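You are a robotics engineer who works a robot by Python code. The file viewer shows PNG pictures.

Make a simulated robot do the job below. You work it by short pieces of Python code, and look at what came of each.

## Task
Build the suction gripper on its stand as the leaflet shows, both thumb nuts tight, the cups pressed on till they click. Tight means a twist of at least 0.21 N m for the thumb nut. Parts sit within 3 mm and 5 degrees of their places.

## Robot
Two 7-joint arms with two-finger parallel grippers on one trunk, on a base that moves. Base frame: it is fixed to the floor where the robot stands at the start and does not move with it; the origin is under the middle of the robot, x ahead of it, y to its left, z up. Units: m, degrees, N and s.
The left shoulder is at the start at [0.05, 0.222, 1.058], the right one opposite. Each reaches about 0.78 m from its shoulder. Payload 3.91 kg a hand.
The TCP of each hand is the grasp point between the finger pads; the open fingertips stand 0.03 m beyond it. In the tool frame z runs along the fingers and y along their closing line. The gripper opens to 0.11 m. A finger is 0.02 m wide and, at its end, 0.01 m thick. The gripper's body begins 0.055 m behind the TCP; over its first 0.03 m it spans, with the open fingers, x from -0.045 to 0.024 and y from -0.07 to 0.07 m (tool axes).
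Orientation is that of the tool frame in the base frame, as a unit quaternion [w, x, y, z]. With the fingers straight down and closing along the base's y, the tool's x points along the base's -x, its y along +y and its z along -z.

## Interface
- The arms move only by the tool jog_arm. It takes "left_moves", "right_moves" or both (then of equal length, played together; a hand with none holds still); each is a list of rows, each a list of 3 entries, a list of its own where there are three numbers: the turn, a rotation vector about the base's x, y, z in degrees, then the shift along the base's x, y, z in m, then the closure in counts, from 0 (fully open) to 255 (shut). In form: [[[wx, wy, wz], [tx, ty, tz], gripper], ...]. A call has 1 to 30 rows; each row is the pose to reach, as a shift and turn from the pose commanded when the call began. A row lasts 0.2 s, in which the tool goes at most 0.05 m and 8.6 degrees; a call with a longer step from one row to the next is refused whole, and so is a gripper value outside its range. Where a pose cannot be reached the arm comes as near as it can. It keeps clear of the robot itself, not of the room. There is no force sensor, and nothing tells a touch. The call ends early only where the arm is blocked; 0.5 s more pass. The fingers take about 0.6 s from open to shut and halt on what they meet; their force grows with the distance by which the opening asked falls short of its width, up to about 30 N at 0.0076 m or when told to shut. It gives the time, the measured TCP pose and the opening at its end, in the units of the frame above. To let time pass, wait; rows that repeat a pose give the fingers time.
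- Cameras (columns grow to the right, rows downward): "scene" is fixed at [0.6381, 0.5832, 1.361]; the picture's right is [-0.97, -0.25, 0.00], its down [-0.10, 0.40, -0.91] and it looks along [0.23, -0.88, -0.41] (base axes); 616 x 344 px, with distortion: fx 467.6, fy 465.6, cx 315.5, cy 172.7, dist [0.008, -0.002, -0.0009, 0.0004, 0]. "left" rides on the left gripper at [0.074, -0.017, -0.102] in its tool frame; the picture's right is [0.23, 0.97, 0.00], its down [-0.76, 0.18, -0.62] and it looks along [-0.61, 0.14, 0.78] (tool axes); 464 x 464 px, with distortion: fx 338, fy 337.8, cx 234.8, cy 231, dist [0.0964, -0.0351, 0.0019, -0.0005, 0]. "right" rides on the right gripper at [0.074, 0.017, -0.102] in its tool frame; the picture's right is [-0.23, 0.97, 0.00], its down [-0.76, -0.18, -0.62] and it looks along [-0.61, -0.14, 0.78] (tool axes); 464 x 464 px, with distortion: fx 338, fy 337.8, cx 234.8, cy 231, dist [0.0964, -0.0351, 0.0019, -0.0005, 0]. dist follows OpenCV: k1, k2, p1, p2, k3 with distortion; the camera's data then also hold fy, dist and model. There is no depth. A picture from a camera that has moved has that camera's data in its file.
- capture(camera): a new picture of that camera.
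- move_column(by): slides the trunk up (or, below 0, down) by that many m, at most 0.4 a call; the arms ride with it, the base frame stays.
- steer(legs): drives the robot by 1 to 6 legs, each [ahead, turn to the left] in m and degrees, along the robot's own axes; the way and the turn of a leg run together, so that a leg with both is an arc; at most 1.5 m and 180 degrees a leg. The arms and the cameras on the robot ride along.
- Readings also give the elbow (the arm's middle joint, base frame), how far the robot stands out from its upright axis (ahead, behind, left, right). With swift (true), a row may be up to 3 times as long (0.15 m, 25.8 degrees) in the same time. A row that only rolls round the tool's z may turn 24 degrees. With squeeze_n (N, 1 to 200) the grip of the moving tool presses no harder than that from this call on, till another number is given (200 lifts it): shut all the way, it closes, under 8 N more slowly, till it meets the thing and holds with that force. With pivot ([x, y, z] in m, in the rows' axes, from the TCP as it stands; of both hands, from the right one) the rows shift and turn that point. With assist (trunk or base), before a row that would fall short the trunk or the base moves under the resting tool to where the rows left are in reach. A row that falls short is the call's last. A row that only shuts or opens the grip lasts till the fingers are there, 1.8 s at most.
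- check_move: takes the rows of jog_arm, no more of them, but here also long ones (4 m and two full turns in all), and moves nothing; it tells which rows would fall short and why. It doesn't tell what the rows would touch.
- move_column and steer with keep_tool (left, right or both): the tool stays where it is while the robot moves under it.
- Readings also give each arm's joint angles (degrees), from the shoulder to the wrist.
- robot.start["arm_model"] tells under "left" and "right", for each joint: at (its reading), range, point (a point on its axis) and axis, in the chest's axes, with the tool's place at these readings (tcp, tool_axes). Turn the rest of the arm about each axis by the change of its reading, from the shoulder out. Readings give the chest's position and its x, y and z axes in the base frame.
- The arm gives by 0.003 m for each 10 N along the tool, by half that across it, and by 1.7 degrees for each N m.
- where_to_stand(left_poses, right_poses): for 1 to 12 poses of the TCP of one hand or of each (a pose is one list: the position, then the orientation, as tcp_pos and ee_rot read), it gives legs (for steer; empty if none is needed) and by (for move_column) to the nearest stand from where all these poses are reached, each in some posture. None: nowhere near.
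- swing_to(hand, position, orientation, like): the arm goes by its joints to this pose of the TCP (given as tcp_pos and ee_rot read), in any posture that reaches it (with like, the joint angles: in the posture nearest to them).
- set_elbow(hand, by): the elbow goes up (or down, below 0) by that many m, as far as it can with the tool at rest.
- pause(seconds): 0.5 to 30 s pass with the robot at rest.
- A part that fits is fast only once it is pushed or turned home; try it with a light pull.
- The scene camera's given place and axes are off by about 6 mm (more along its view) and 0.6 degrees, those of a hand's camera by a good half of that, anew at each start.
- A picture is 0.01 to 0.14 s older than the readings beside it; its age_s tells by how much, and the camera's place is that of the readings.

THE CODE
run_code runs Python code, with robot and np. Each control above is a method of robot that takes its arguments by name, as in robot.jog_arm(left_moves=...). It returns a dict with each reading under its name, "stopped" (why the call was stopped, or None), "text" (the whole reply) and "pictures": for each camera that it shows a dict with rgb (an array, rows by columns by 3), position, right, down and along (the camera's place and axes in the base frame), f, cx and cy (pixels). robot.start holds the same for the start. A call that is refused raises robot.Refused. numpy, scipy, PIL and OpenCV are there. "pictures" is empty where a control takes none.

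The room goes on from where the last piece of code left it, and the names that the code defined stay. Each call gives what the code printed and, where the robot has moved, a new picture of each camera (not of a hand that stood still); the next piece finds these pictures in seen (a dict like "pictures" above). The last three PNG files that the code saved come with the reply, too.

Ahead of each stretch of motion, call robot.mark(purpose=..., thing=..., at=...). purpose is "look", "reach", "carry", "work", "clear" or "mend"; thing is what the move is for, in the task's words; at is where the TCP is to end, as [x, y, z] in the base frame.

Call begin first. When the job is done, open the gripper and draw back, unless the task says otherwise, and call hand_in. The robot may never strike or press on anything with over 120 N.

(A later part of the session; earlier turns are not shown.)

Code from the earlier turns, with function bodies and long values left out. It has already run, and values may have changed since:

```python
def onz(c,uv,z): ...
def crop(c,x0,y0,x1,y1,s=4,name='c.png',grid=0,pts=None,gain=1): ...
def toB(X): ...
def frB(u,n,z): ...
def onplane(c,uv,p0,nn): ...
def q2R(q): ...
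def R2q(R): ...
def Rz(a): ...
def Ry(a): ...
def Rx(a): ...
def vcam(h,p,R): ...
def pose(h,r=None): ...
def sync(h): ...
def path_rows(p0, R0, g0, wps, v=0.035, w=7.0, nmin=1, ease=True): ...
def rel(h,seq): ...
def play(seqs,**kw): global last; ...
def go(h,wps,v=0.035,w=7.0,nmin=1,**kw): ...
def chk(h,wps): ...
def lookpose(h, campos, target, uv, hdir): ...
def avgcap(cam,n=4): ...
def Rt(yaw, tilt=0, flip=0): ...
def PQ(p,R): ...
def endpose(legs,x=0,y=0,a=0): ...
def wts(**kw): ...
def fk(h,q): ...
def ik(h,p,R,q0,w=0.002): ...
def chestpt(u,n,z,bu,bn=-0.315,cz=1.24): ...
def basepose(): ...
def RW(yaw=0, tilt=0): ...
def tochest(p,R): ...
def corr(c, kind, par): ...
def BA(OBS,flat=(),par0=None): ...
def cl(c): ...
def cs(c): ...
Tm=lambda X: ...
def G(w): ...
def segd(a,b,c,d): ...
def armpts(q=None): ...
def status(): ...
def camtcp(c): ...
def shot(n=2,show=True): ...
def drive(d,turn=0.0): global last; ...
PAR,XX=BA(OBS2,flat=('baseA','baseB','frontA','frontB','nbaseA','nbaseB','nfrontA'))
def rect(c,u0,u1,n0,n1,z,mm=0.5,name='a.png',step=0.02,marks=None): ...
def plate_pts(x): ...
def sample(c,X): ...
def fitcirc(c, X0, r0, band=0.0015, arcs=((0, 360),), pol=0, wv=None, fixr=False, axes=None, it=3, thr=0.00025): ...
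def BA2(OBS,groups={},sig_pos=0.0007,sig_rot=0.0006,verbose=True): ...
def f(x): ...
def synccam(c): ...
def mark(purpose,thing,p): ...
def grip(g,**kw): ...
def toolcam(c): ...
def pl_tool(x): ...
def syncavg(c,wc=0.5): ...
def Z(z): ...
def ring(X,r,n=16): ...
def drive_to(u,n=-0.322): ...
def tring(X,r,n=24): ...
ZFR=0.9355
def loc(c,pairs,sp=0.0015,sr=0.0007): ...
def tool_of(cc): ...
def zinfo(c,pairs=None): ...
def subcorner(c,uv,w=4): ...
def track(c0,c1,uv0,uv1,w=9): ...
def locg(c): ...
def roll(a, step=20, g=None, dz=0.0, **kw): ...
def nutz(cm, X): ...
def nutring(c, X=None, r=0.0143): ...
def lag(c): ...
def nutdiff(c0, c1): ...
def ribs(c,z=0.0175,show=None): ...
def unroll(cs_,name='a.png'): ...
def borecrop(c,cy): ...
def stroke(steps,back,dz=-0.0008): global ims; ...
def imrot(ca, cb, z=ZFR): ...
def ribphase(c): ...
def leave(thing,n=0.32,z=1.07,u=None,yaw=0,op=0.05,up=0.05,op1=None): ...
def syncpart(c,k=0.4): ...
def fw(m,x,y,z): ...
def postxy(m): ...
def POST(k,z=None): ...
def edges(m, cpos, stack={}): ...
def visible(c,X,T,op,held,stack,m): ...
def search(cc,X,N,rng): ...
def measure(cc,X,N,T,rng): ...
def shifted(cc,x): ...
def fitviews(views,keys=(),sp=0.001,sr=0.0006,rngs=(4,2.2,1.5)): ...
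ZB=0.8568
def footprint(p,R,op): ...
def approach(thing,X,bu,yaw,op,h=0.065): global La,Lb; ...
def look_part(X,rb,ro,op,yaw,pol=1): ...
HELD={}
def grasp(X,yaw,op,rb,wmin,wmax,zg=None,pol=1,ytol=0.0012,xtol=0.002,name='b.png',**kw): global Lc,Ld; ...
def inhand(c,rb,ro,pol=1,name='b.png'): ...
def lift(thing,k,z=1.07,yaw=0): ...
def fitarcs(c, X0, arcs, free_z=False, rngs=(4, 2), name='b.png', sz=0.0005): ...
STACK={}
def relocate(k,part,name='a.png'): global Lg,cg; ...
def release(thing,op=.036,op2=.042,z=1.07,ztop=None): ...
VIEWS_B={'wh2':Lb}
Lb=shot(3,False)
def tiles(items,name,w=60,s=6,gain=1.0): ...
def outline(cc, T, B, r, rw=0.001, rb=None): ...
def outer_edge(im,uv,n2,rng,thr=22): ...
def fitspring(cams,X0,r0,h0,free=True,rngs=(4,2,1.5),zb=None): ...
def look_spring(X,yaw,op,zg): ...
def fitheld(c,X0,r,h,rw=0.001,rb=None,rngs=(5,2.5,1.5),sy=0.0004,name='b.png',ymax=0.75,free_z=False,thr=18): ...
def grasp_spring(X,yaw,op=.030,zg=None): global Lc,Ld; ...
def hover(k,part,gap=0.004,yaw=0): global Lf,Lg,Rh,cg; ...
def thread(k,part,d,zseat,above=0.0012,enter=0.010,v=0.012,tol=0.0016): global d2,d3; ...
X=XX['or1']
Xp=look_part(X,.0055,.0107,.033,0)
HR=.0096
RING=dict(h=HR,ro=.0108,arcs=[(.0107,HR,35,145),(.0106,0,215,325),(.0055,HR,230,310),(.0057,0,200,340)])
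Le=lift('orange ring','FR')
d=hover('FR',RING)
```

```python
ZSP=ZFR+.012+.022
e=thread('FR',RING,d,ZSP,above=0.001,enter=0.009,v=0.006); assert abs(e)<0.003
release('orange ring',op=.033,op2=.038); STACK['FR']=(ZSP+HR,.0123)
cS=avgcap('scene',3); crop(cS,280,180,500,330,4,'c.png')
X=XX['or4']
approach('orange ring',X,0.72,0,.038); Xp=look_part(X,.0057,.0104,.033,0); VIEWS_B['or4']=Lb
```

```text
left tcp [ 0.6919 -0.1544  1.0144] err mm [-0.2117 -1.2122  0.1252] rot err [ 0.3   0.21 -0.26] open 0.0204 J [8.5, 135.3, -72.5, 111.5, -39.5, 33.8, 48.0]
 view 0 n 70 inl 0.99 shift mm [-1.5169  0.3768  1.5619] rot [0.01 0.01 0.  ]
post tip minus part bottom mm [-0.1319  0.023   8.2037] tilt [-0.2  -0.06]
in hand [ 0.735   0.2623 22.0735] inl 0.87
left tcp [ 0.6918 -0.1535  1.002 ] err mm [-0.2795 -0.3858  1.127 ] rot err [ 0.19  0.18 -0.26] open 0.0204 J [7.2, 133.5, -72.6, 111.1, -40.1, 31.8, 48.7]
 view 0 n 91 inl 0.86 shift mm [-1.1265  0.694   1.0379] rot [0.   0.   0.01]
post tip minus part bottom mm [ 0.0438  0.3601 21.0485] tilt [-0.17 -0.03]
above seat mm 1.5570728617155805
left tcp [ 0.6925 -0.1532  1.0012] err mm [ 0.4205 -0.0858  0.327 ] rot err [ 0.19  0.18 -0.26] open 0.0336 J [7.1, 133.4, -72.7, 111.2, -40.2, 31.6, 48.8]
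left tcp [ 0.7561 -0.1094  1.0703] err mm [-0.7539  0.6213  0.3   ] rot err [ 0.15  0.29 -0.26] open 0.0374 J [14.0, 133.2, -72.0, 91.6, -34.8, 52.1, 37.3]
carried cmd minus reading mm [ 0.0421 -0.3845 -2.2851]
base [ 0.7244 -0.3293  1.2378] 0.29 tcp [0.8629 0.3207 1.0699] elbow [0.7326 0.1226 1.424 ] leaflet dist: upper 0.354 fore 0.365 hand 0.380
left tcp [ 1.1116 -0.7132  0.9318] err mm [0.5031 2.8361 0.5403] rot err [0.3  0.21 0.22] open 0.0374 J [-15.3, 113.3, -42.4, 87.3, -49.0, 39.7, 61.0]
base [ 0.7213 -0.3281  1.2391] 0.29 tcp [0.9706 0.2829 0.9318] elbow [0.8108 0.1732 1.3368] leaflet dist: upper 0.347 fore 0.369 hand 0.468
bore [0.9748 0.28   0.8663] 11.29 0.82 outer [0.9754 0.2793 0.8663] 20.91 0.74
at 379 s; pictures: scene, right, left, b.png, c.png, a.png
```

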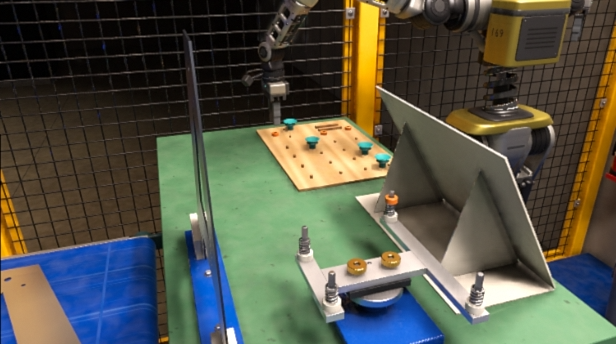

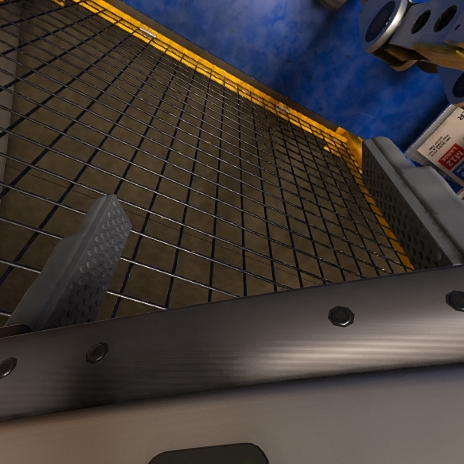

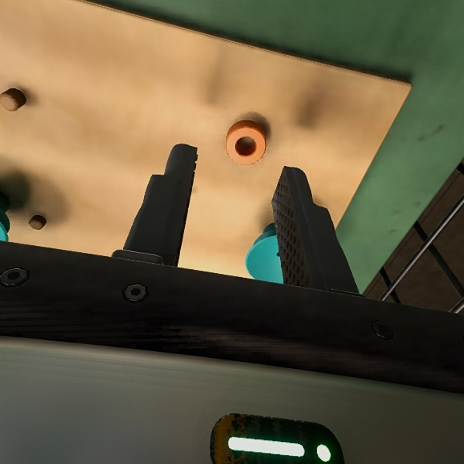

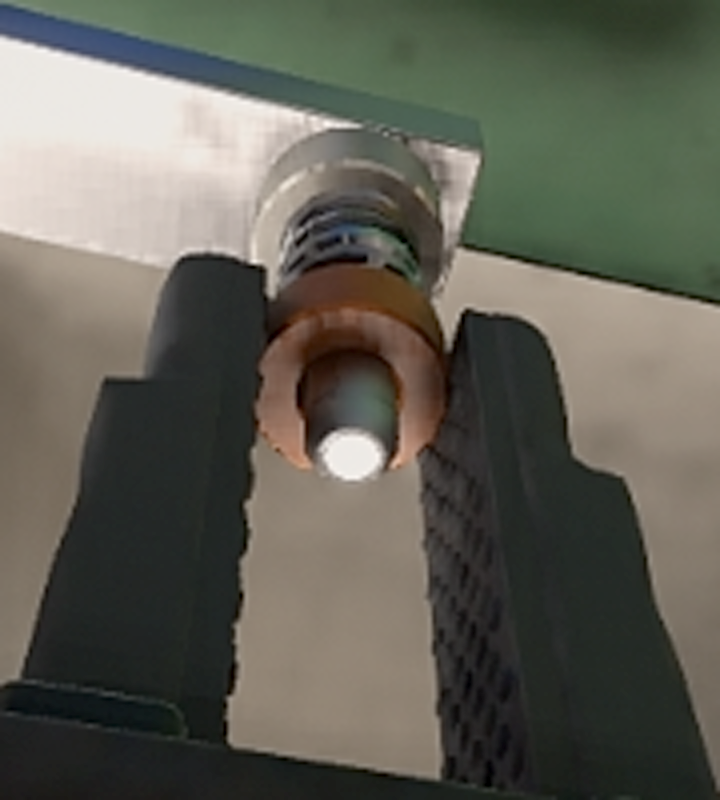

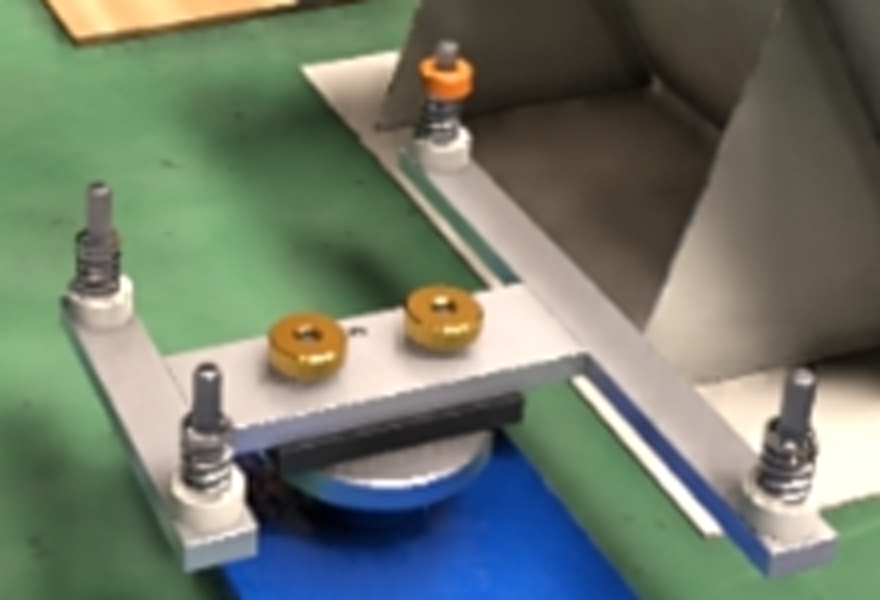

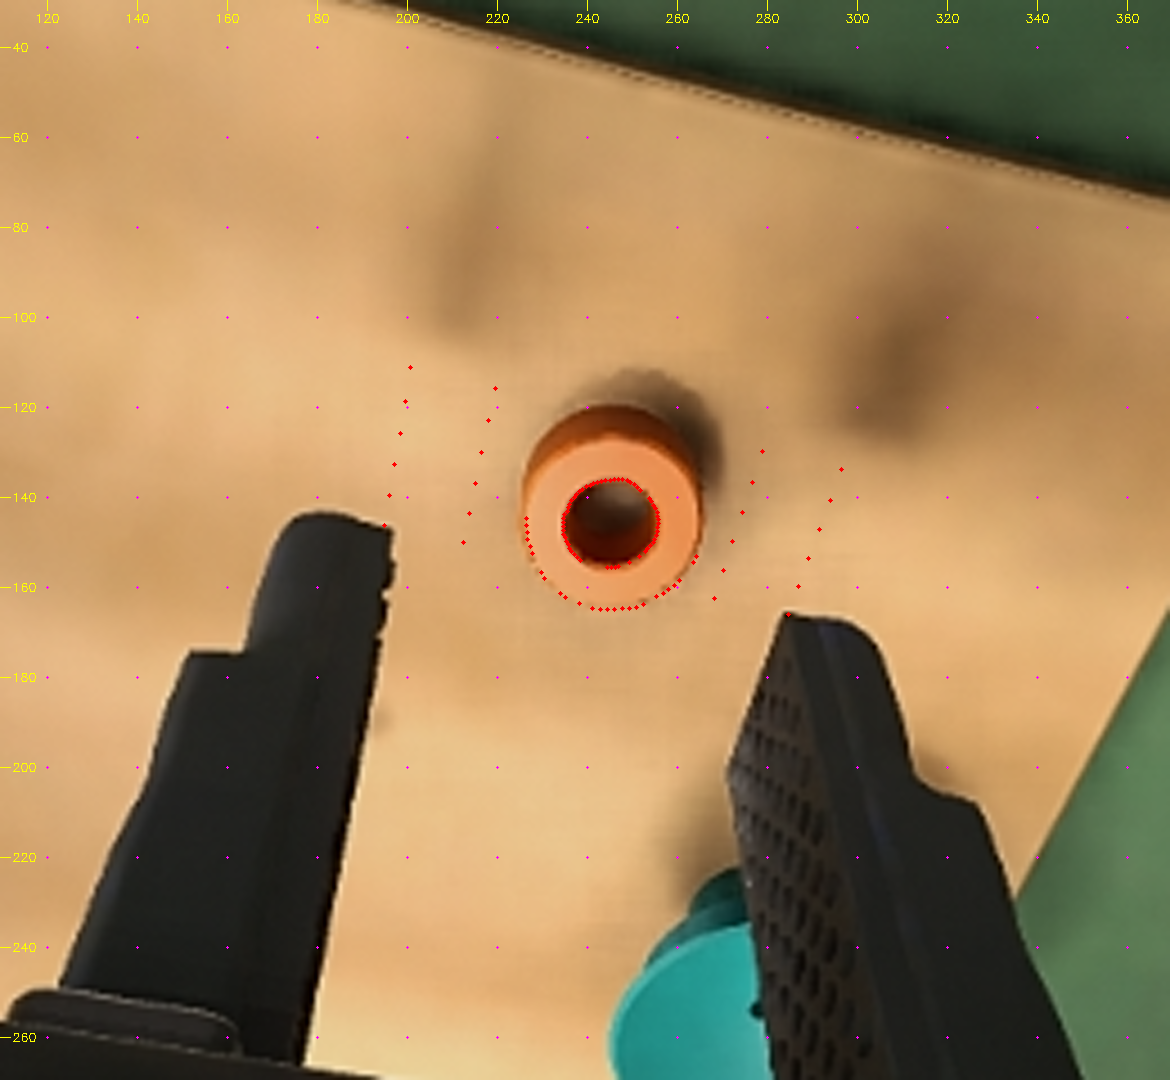

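```python
grasp(Xp,0,.033,.0057,.018,.024); Le=lift('orange ring','BR'); HELD['t']=fitarcs(Le,[-0.0005,0.0003,HELD['z']],RING['arcs']); VIEWS_B['or4up']=Le
d=hover('BR',RING)
```

```text
left tcp [ 1.1109 -0.7175  0.8894] err mm [-0.8582  1.5482  0.6   ] rot err [ 0.26  0.32 -0.37] open 0.0338 J [-23.4, 106.3, -33.8, 83.3, -55.7, 38.6, 64.1]
part in tool [ 0.5325  1.9432 23.0769] 11.79 0.83
left tcp [ 1.1107 -0.7184  0.8894] err mm [-2.4036  1.7316  0.6082] rot err [ 0.26  0.32 -0.37] open 0.0201 J [-23.8, 106.0, -33.0, 82.9, -56.1, 39.0, 64.3]
left tcp [ 1.1516 -0.5634  1.0724] err mm [-1.5427  0.4042  2.4   ] rot err [ 0.19  0.18 -0.37] open 0.0201 J [10.2, 120.9, -68.1, 65.7, -32.6, 63.6, 27.9]
base [ 0.7213 -0.3281  1.2391] 0.29 tcp [0.8677 0.3989 1.0724] elbow [0.752  0.1591 1.3752] leaflet dist: upper 0.335 fore 0.351 hand 0.423
in hand [-0.178   0.3077 23.2183] inl 0.86
carried cmd minus reading mm [ 1.4442  1.0043 -0.8075]
base [ 0.0627 -0.3272  1.2381] -0.5 tcp [0.2198 0.3969 1.0702] elbow [0.1005 0.1598 1.3738] leaflet dist: upper 0.236 fore 0.233 hand 0.232
left tcp [ 0.8075 -0.0001  1.0292] err mm [-0.8996 -0.5773  0.2761] rot err [ 0.19  0.18 -0.04] open 0.0201 J [10.1, 112.0, -69.9, 55.3, -32.5, 63.8, 24.7]
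base [ 0.0622 -0.3272  1.2381] -0.5 tcp [0.2081 0.4229 1.0292] elbow [0.1069 0.1776 1.332 ] leaflet dist: upper 0.205 fore 0.204 hand 0.258
 view 0 n 80 inl 0.96 shift mm [-0.9563 -1.4803 -0.1783] rot [0.   0.01 0.01]
post tip minus part bottom mm [ 0.965   0.372  -5.2407] tilt [-0.09 -0.05]
at 388 s; pictures: scene, right, left, b.png, a.png
```

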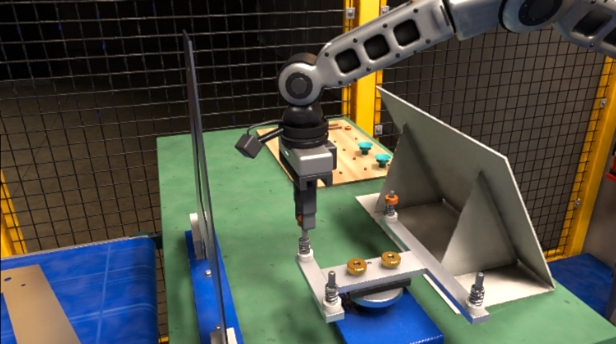

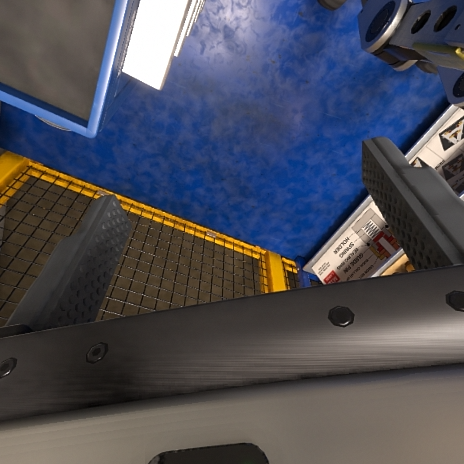

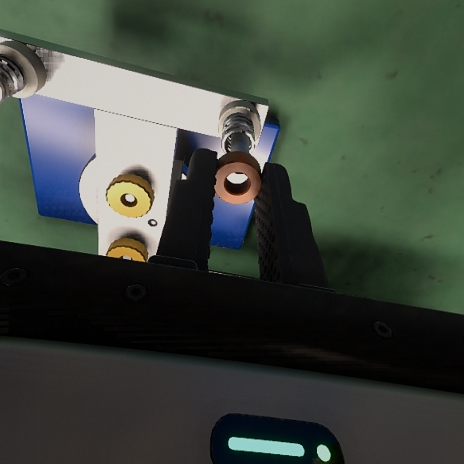

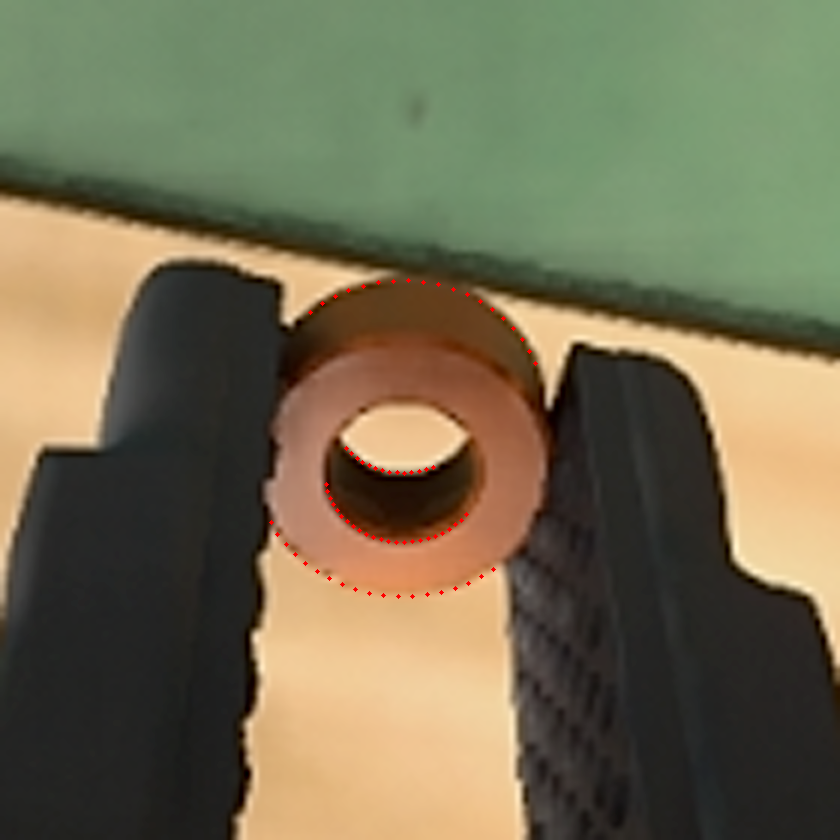

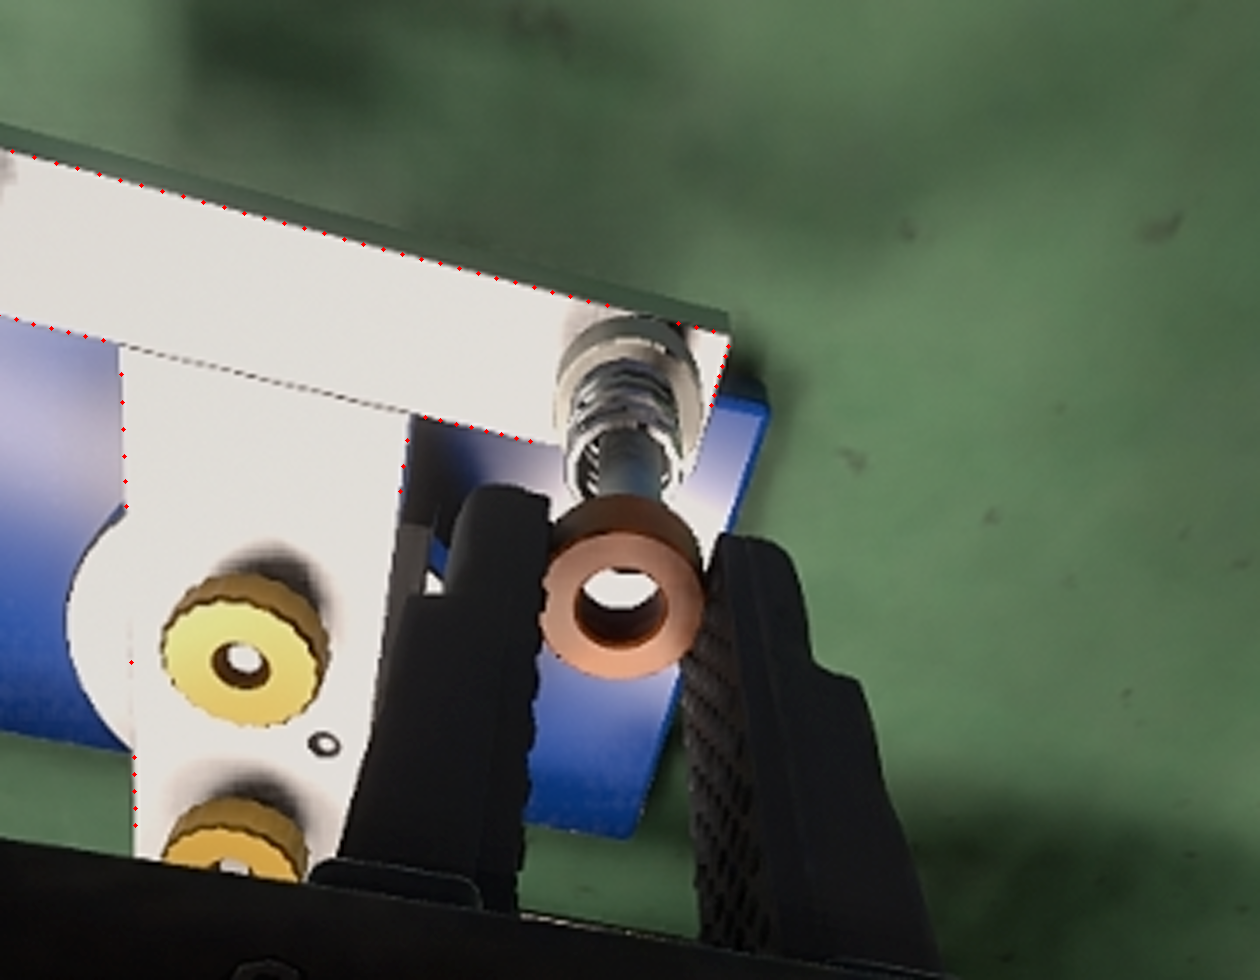

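```python
e=thread('BR',RING,d,ZSP,above=0.001,enter=0.009,v=0.006); assert abs(e)<0.003
release('orange ring',op=.033,op2=.038); STACK['BR']=(ZSP+HR,.0123)
cS=avgcap('scene',3); crop(cS,280,180,500,330,4,'c.png')
c=cl(VIEWS_B['wh4']); 
for q in [(123,93),(123,74),(279,109),(274,126.5),(299,44),(293,66),(123,24),(123,2)]: print(q,toB(onz(c,q,0.864)).round(4))
crop(VIEWS_B['wh4'],60,0,360,160,4,'a.png',grid=20)
```

```text
left tcp [ 0.8085 -0.0007  1.0164] err mm [-0.7424 -0.578   1.7169] rot err [ 0.08  0.14 -0.15] open 0.0201 J [9.9, 110.3, -70.2, 54.7, -32.5, 62.5, 24.6]
 view 0 n 75 inl 0.93 shift mm [-0.592  -0.74    0.4888] rot [0.   0.01 0.01]
post tip minus part bottom mm [-0.1928  0.6826  8.9601] tilt [-0.04 -0.07]
in hand [ 0.0877  0.4423 23.218 ] inl 0.76
left tcp [ 0.8079 -0.0008  1.0037] err mm [-1.6201 -1.0005  1.6623] rot err [-0.07  0.22 -0.04] open 0.0201 J [9.8, 108.7, -70.4, 53.9, -32.6, 61.7, 24.5]
 view 0 n 94 inl 0.76 shift mm [-1.5553  0.4712 -0.2467] rot [0.01 0.   0.01]
post tip minus part bottom mm [-0.0957  0.7136 21.1849] tilt [ 0.11 -0.27]
above seat mm 1.4206408231757228
left tcp [0.8095 0.0008 1.0033] err mm [-0.0201  0.5995  1.2623] rot err [ 0.03 -0.11 -0.04] open 0.0329 J [10.0, 109.0, -70.9, 54.4, -32.4, 60.9, 24.4]
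left tcp [ 0.7216 -0.0592  1.0709] err mm [-2.4036  1.1898  0.9   ] rot err [ 0.14 -0.08 -0.04] open 0.0371 J [11.1, 134.1, -71.9, 92.0, -31.5, 50.6, 35.4]
(123, 93) [1.0045 0.0627 0.864 ]
(123, 74) [0.9955 0.0626 0.864 ]
(279, 109) [0.9938 0.142  0.864 ]
(274, 126.5) [1.0033 0.1423 0.864 ]
(299, 44) [0.9637 0.1419 0.864 ]
(293, 66) [0.973  0.1423 0.864 ]
(123, 24) [0.9745 0.0626 0.864 ]
(123, 2) [0.9663 0.0625 0.864 ]
at 392 s; pictures: scene, left, b.png, c.png, a.png
```

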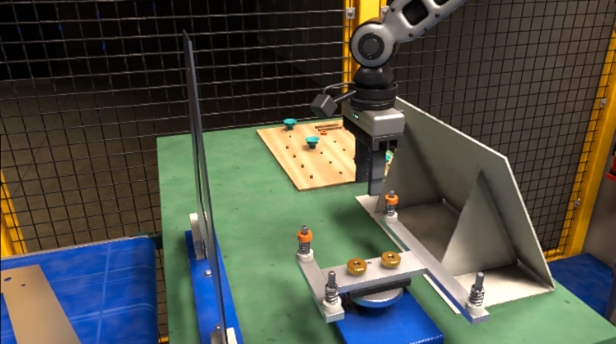

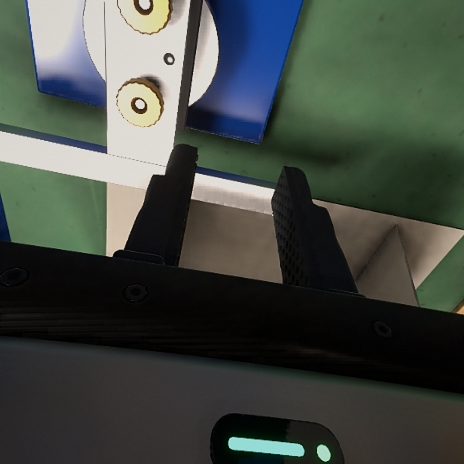

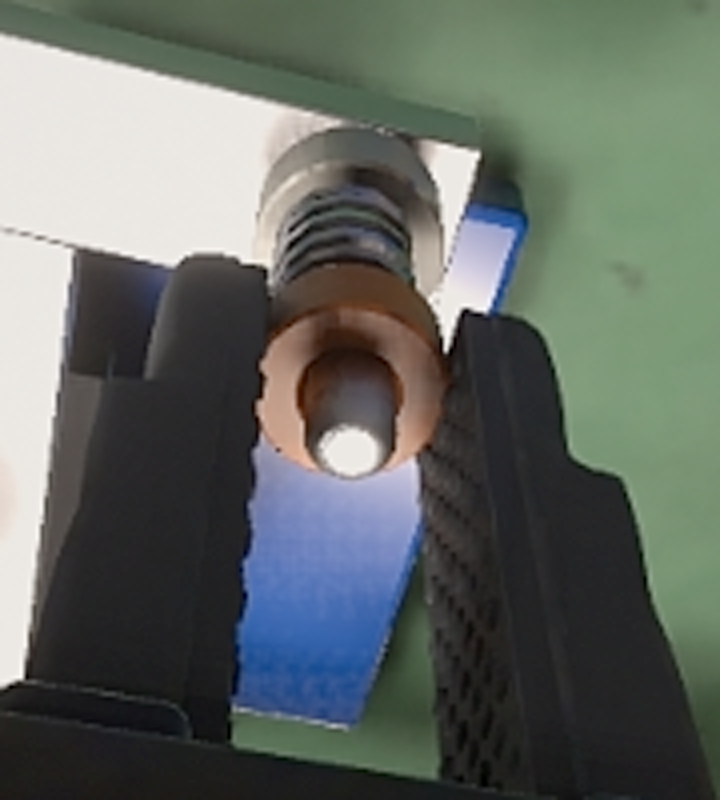

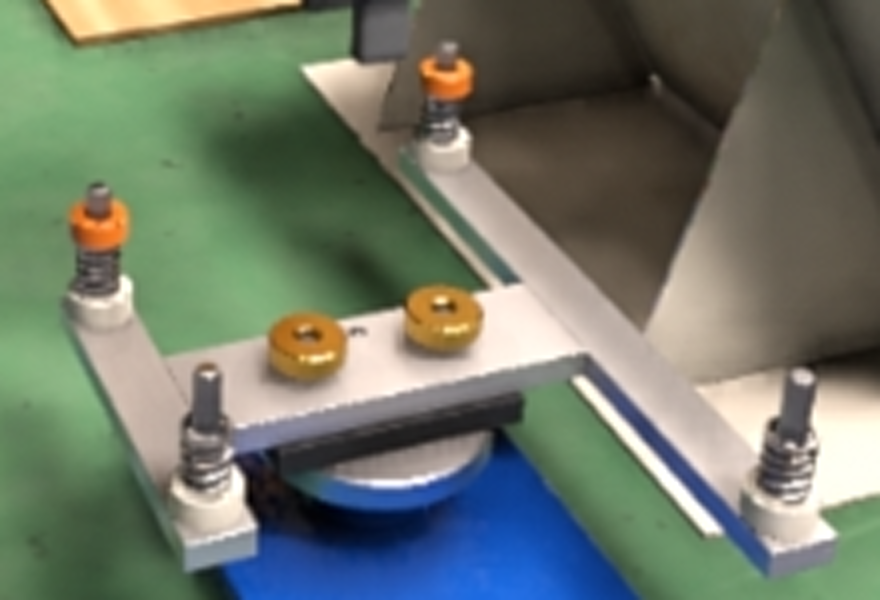

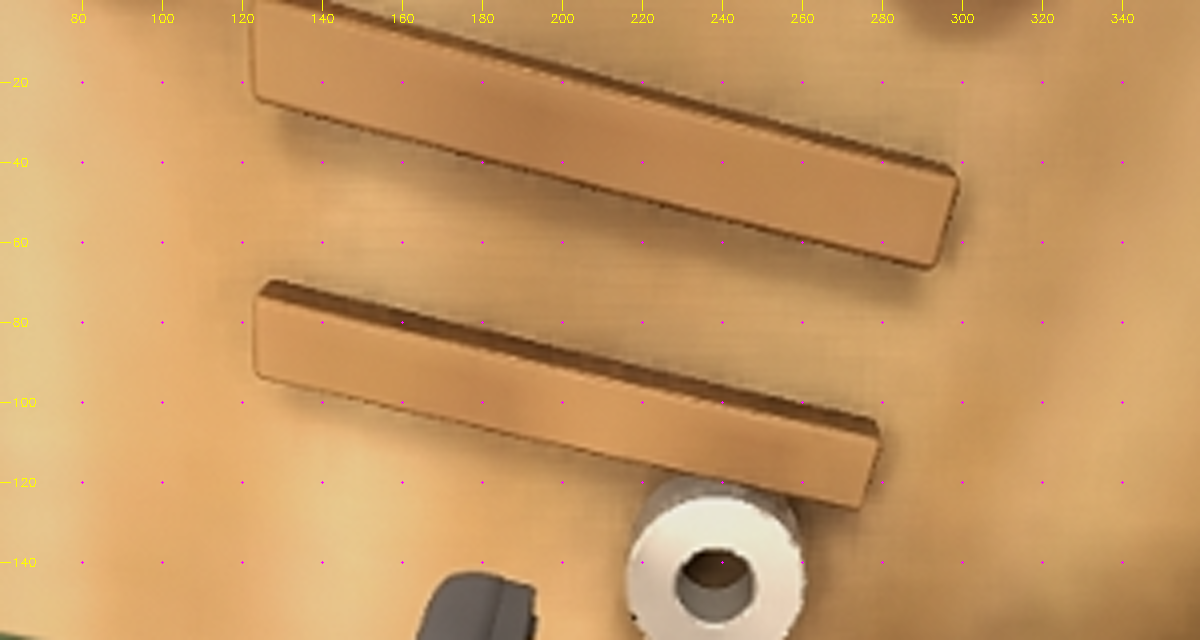

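```python
X=XX['or3']
approach('orange ring',X,0.72,0,.036); Xp=look_part(X,.0057,.0104,.031,0); VIEWS_B['or3']=Lb
chk('left',[(np.r_[Xp[:2],ZB+.032],RW(0),G(.031))])
Y=XX['or']; chk('left',[(np.r_[Y[:2],Y[2]+.065],RW(-15),G(.031)),(np.r_[Y[:2],ZB+.032],RW(-15),G(.031))])
```

```text
carried cmd minus reading mm [ 2.3983 -1.086   0.47  ]
base [ 0.7222 -0.3258  1.2398] 0.68 tcp [0.8566 0.3233 1.0701] elbow [0.7363 0.1238 1.4305] leaflet dist: upper 0.356 fore 0.368 hand 0.376
left tcp [ 0.9635 -0.7609  0.9321] err mm [-3.1534  1.6289  0.8503] rot err [-0.04 -0.25  0.22] open 0.0359 J [-33.8, 138.1, -41.4, 124.2, -36.9, 4.8, 70.3]
base [ 0.719  -0.3269  1.2396] 0.69 tcp [0.9286 0.1331 0.9321] elbow [0.8946 0.106  1.408 ] leaflet dist: upper 0.384 fore 0.409 hand 0.410
bore [0.9324 0.1331 0.8662] 11.31 0.65 outer [0.9326 0.1323 0.8662] 20.89 0.69
every row is in reach
every row is in reach
at 397 s; pictures: scene, right, left, a.png
```

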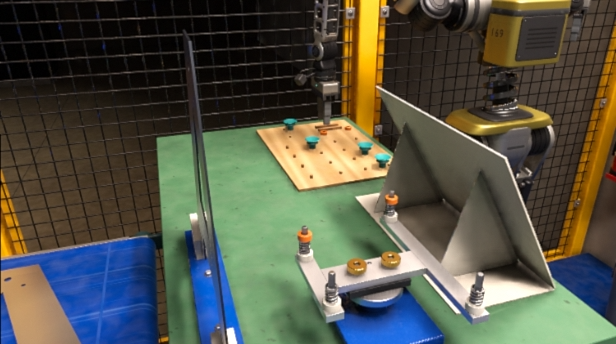

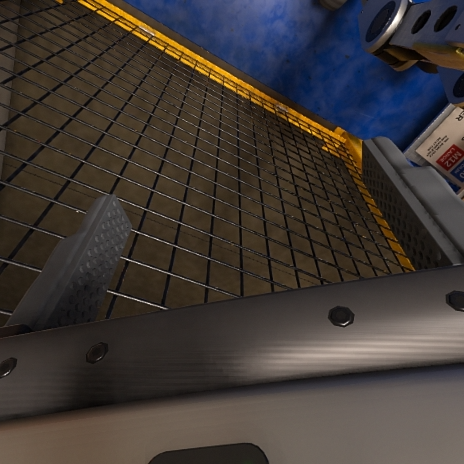

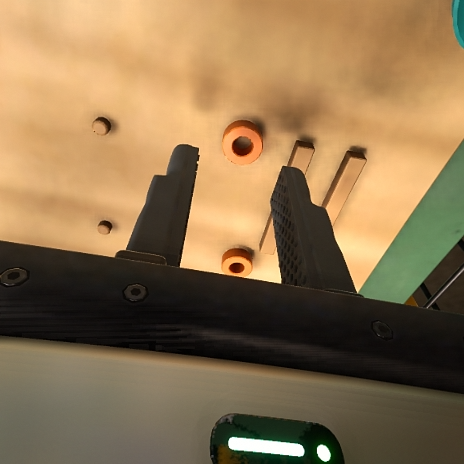

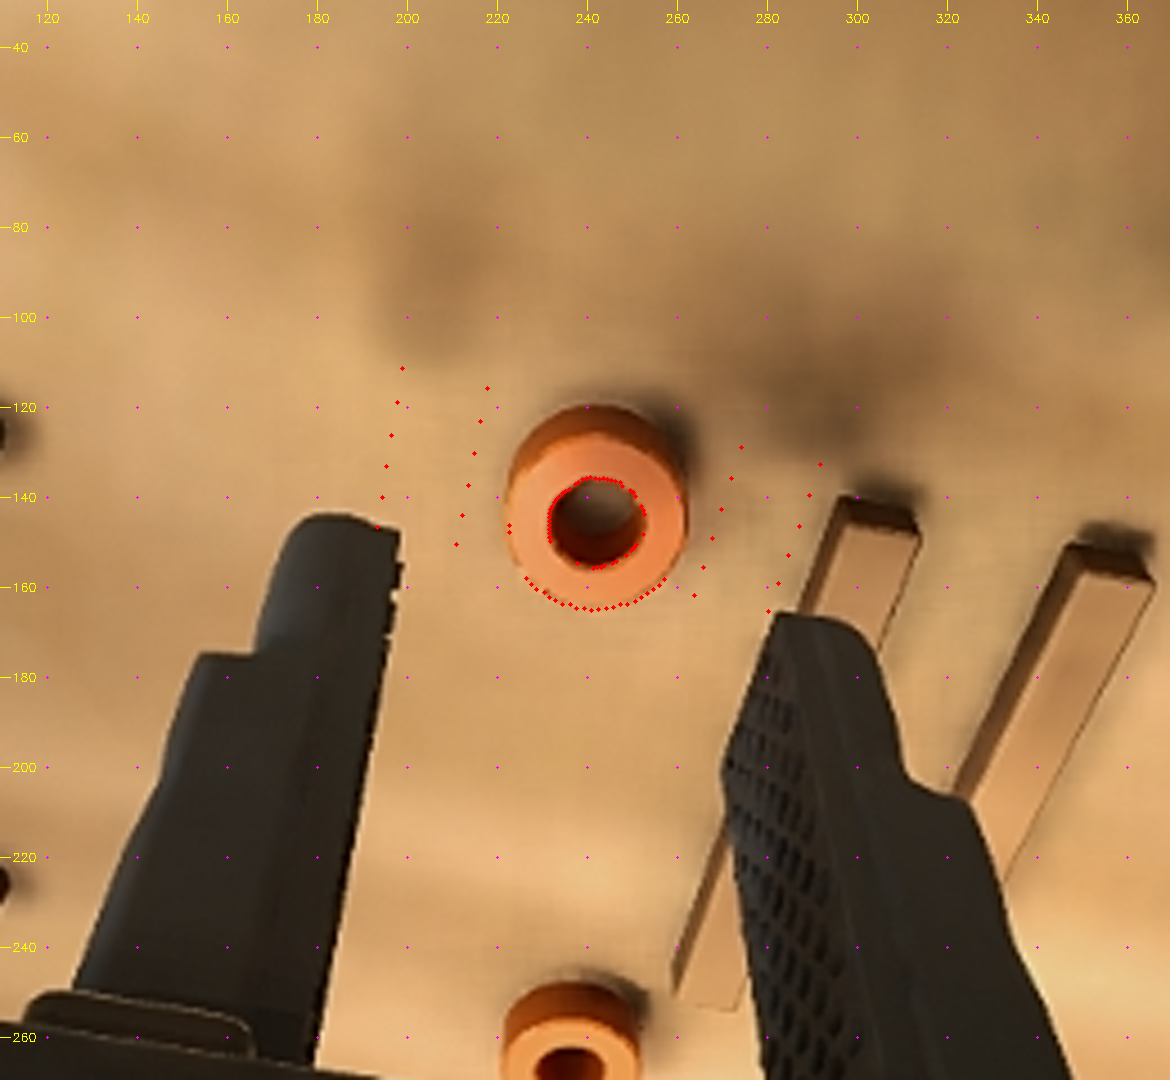

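```python
Xq=0.5*(Xp+frB(.9326,.1323,Xp[2]))
grasp(Xq,0,.031,.0057,.018,.024); status(); Le=lift('orange ring','BL'); HELD['t']=fitarcs(Le,[-0.0005,0.0003,HELD['z']],RING['arcs']); VIEWS_B['or3up']=Le
d=hover('BL',RING)
```

```text
left tcp [ 0.9662 -0.7646  0.89  ] err mm [0.369  0.2825 1.2   ] rot err [ 0.03 -0.11  0.22] open 0.0312 J [-46.2, 135.2, -34.4, 119.7, -35.5, -0.4, 70.9]
part in tool [-0.5867  0.8388 23.574 ] 11.72 0.69
left tcp [ 0.9663 -0.7647  0.89  ] err mm [0.469  0.1825 1.2   ] rot err [ 0.03 -0.11  0.22] open 0.0207 J [-46.2, 135.3, -34.4, 119.7, -35.5, -0.4, 70.9]
base [ 0.719  -0.3269  1.2396] 0.68 tcp [0.9333 0.1333 0.89  ] elbow [0.9222 0.1151 1.3686] leaflet dist: upper 0.384 fore 0.413 hand 0.415
left tcp [ 1.1343 -0.5372  1.0692] err mm [-1.9151  1.0294 -0.8   ] rot err [ 0.03 -0.11  0.22] open 0.0207 J [12.0, 123.0, -73.7, 68.3, -29.3, 61.2, 24.3]
base [ 0.719  -0.3269  1.2396] 0.68 tcp [0.8363 0.399  1.0692] elbow [0.7384 0.1556 1.3836] leaflet dist: upper 0.333 fore 0.346 hand 0.397
in hand [-0.8289  0.3578 23.6306] inl 0.8
carried cmd minus reading mm [ 2.9478 -0.5453 -2.0724]
base [-0.0264 -0.3273  1.2387] -0.44 tcp [0.1044 0.3949 1.0708] elbow [0.0028 0.1547 1.3827] leaflet dist: upper 0.258 fore 0.238 hand 0.228
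left tcp [0.7409 0.1011 1.03  ] err mm [-2.3493 -0.8087  0.6639] rot err [ 0.08  0.14 -0.26] open 0.0207 J [13.8, 114.0, -78.0, 57.1, -28.3, 61.8, 20.0]
base [-0.0277 -0.3285  1.2393] -0.44 tcp [0.0869 0.4232 1.03  ] elbow [0.0056 0.1733 1.3405] leaflet dist: upper 0.230 fore 0.217 hand 0.256
 view 0 n 92 inl 0.95 shift mm [ 0.1811 -0.3587  0.5174] rot [-0.01 -0.   -0.01]
post tip minus part bottom mm [ 2.6111  1.2199 -3.2743] tilt [ 0.12 -0.04]
at 407 s; pictures: scene, right, left, b.png, a.png
```

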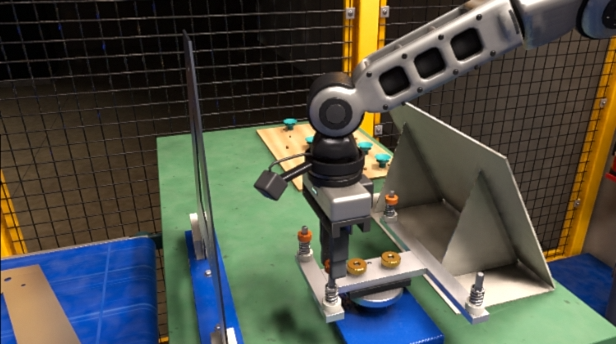

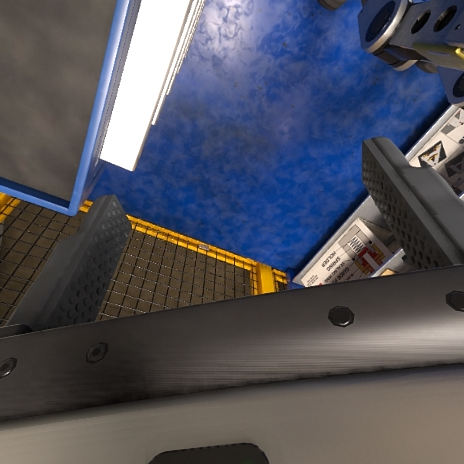

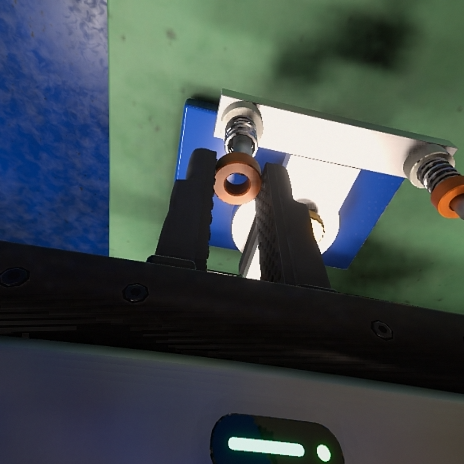

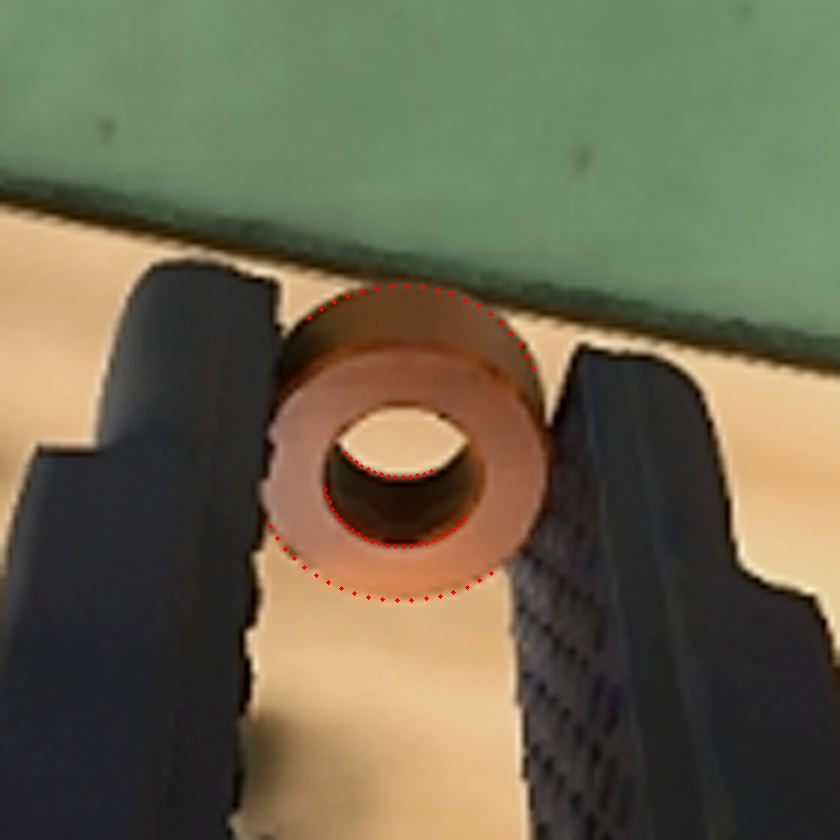

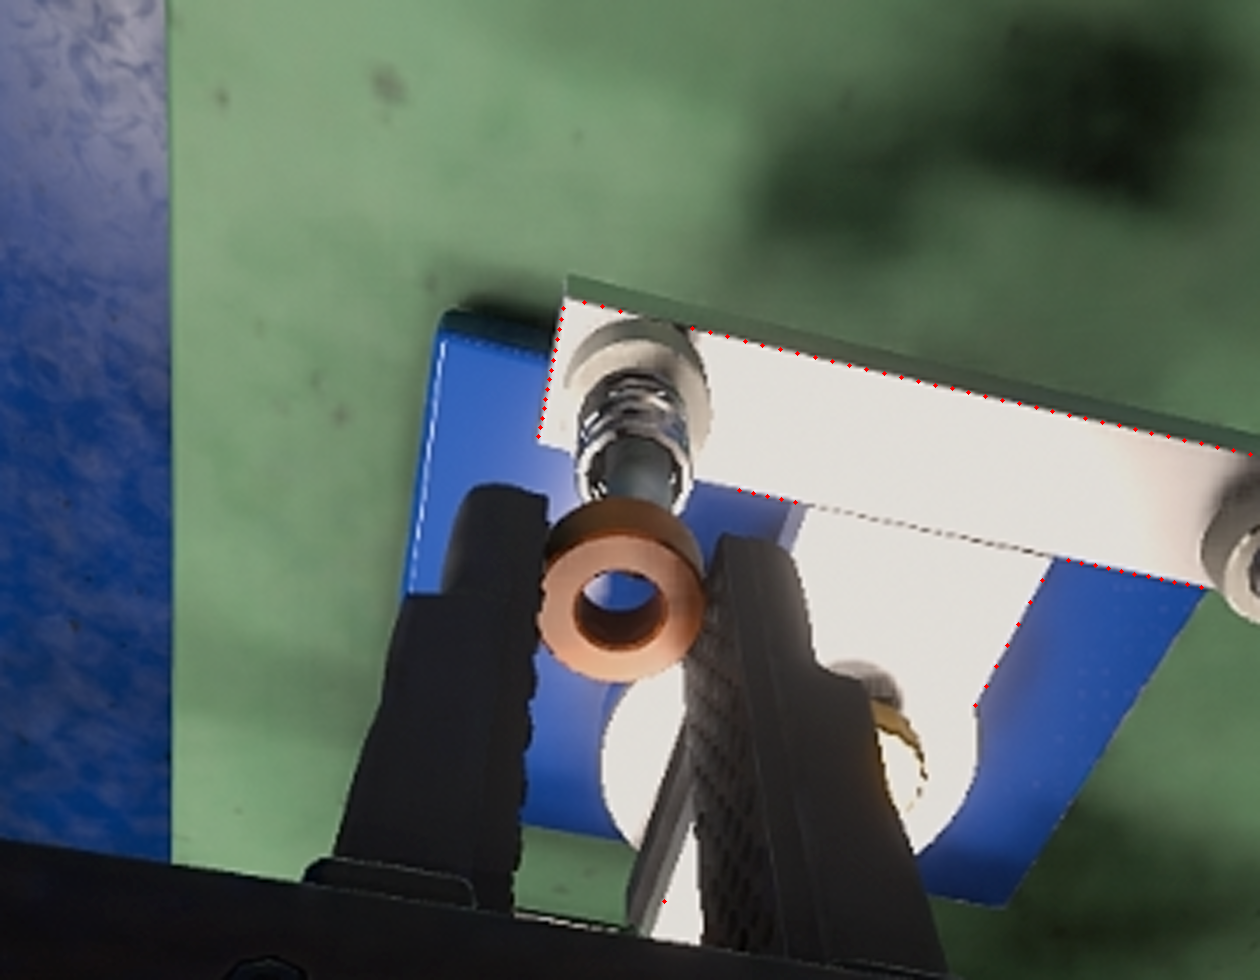

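```python
e=thread('BL',RING,d,ZSP,above=0.001,enter=0.009,v=0.006); assert abs(e)<0.003
release('orange ring',op=.033,op2=.036); STACK['BL']=(ZSP+HR,.0123)
cS=avgcap('scene',3); crop(cS,280,180,500,330,4,'c.png')
X=XX['or']
approach('orange ring',X,0.72,-15,.036); Xp=look_part(X,.0057,.0104,.032,-15); VIEWS_B['or']=Lb
chk('left',[(np.r_[Xp[:2],ZB+.032],RW(-15),G(.032))])
```

```text
left tcp [0.7435 0.1    1.0302] err mm [-2.2077 -0.4047  1.1383] rot err [ 0.22  0.07 -0.26] open 0.0207 J [13.4, 113.6, -77.2, 56.4, -28.6, 62.2, 20.2]
 view 0 n 102 inl 0.89 shift mm [-0.1479  0.2465 -0.7216] rot [-0.   -0.01 -0.02]
post tip minus part bottom mm [-0.2576 -0.1176 -3.649 ] tilt [0.07 0.01]
left tcp [0.7424 0.101  1.0163] err mm [-3.0675  0.4455 -0.1128] rot err [-0.07  0.22 -0.15] open 0.0207 J [13.4, 112.0, -77.8, 55.8, -28.5, 61.3, 20.0]
 view 0 n 75 inl 0.97 shift mm [-0.506   0.1235  0.1204] rot [-0.    0.   -0.01]
post tip minus part bottom mm [-0.3668  0.717   8.2818] tilt [ 0.07 -0.24]
in hand [-0.5347  0.4371 23.63  ] inl 0.76
left tcp [0.7425 0.0994 1.0038] err mm [-3.2048 -1.5755  0.711 ] rot err [-0.21  0.3  -0.15] open 0.0207 J [13.6, 110.4, -78.5, 55.1, -28.2, 60.3, 19.7]
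 view 0 n 87 inl 0.93 shift mm [ 0.2315 -0.7449  0.1901] rot [-0.   -0.   -0.01]
post tip minus part bottom mm [-0.2266  0.7217 21.1508] tilt [ 0.04 -0.29]
above seat mm 1.4547230070789396
left tcp [0.7435 0.1012 1.0032] err mm [-2.2048  0.2245  0.111 ] rot err [ 0.07 -0.22 -0.04] open 0.0325 J [13.7, 110.5, -78.8, 55.2, -28.2, 59.7, 19.6]
left tcp [0.6718 0.0146 1.0702] err mm [-2.5152 -0.0812  0.2   ] rot err [ 0.44  0.13 -0.15] open 0.0358 J [9.4, 134.4, -71.8, 91.9, -29.6, 50.2, 34.0]
carried cmd minus reading mm [ 2.7027  0.6173 -0.6216]
base [ 0.7231 -0.329   1.2385] 0.22 tcp [0.8649 0.3186 1.07  ] elbow [0.7457 0.1196 1.4312] leaflet dist: upper 0.362 fore 0.374 hand 0.381
left tcp [ 0.9022 -0.8264  0.9326] err mm [-0.2965  0.2784  1.3159] rot err [ 0.24 -0.08 -0.2 ] open 0.0358 J [8.8, 105.5, -48.6, 135.3, -108.5, 52.0, 118.3]
base [ 0.7245 -0.3295  1.2379] 0.22 tcp [0.9494 0.0458 0.9326] elbow [0.7756 0.1837 1.3043] leaflet dist: upper 0.314 fore 0.322 hand 0.446
bore [0.9519 0.0436 0.8663] 11.29 0.6 outer [0.9522 0.0434 0.8663] 20.57 1.0
every row is in reach
at 420 s; pictures: scene, right, left, b.png, c.png, a.png
```

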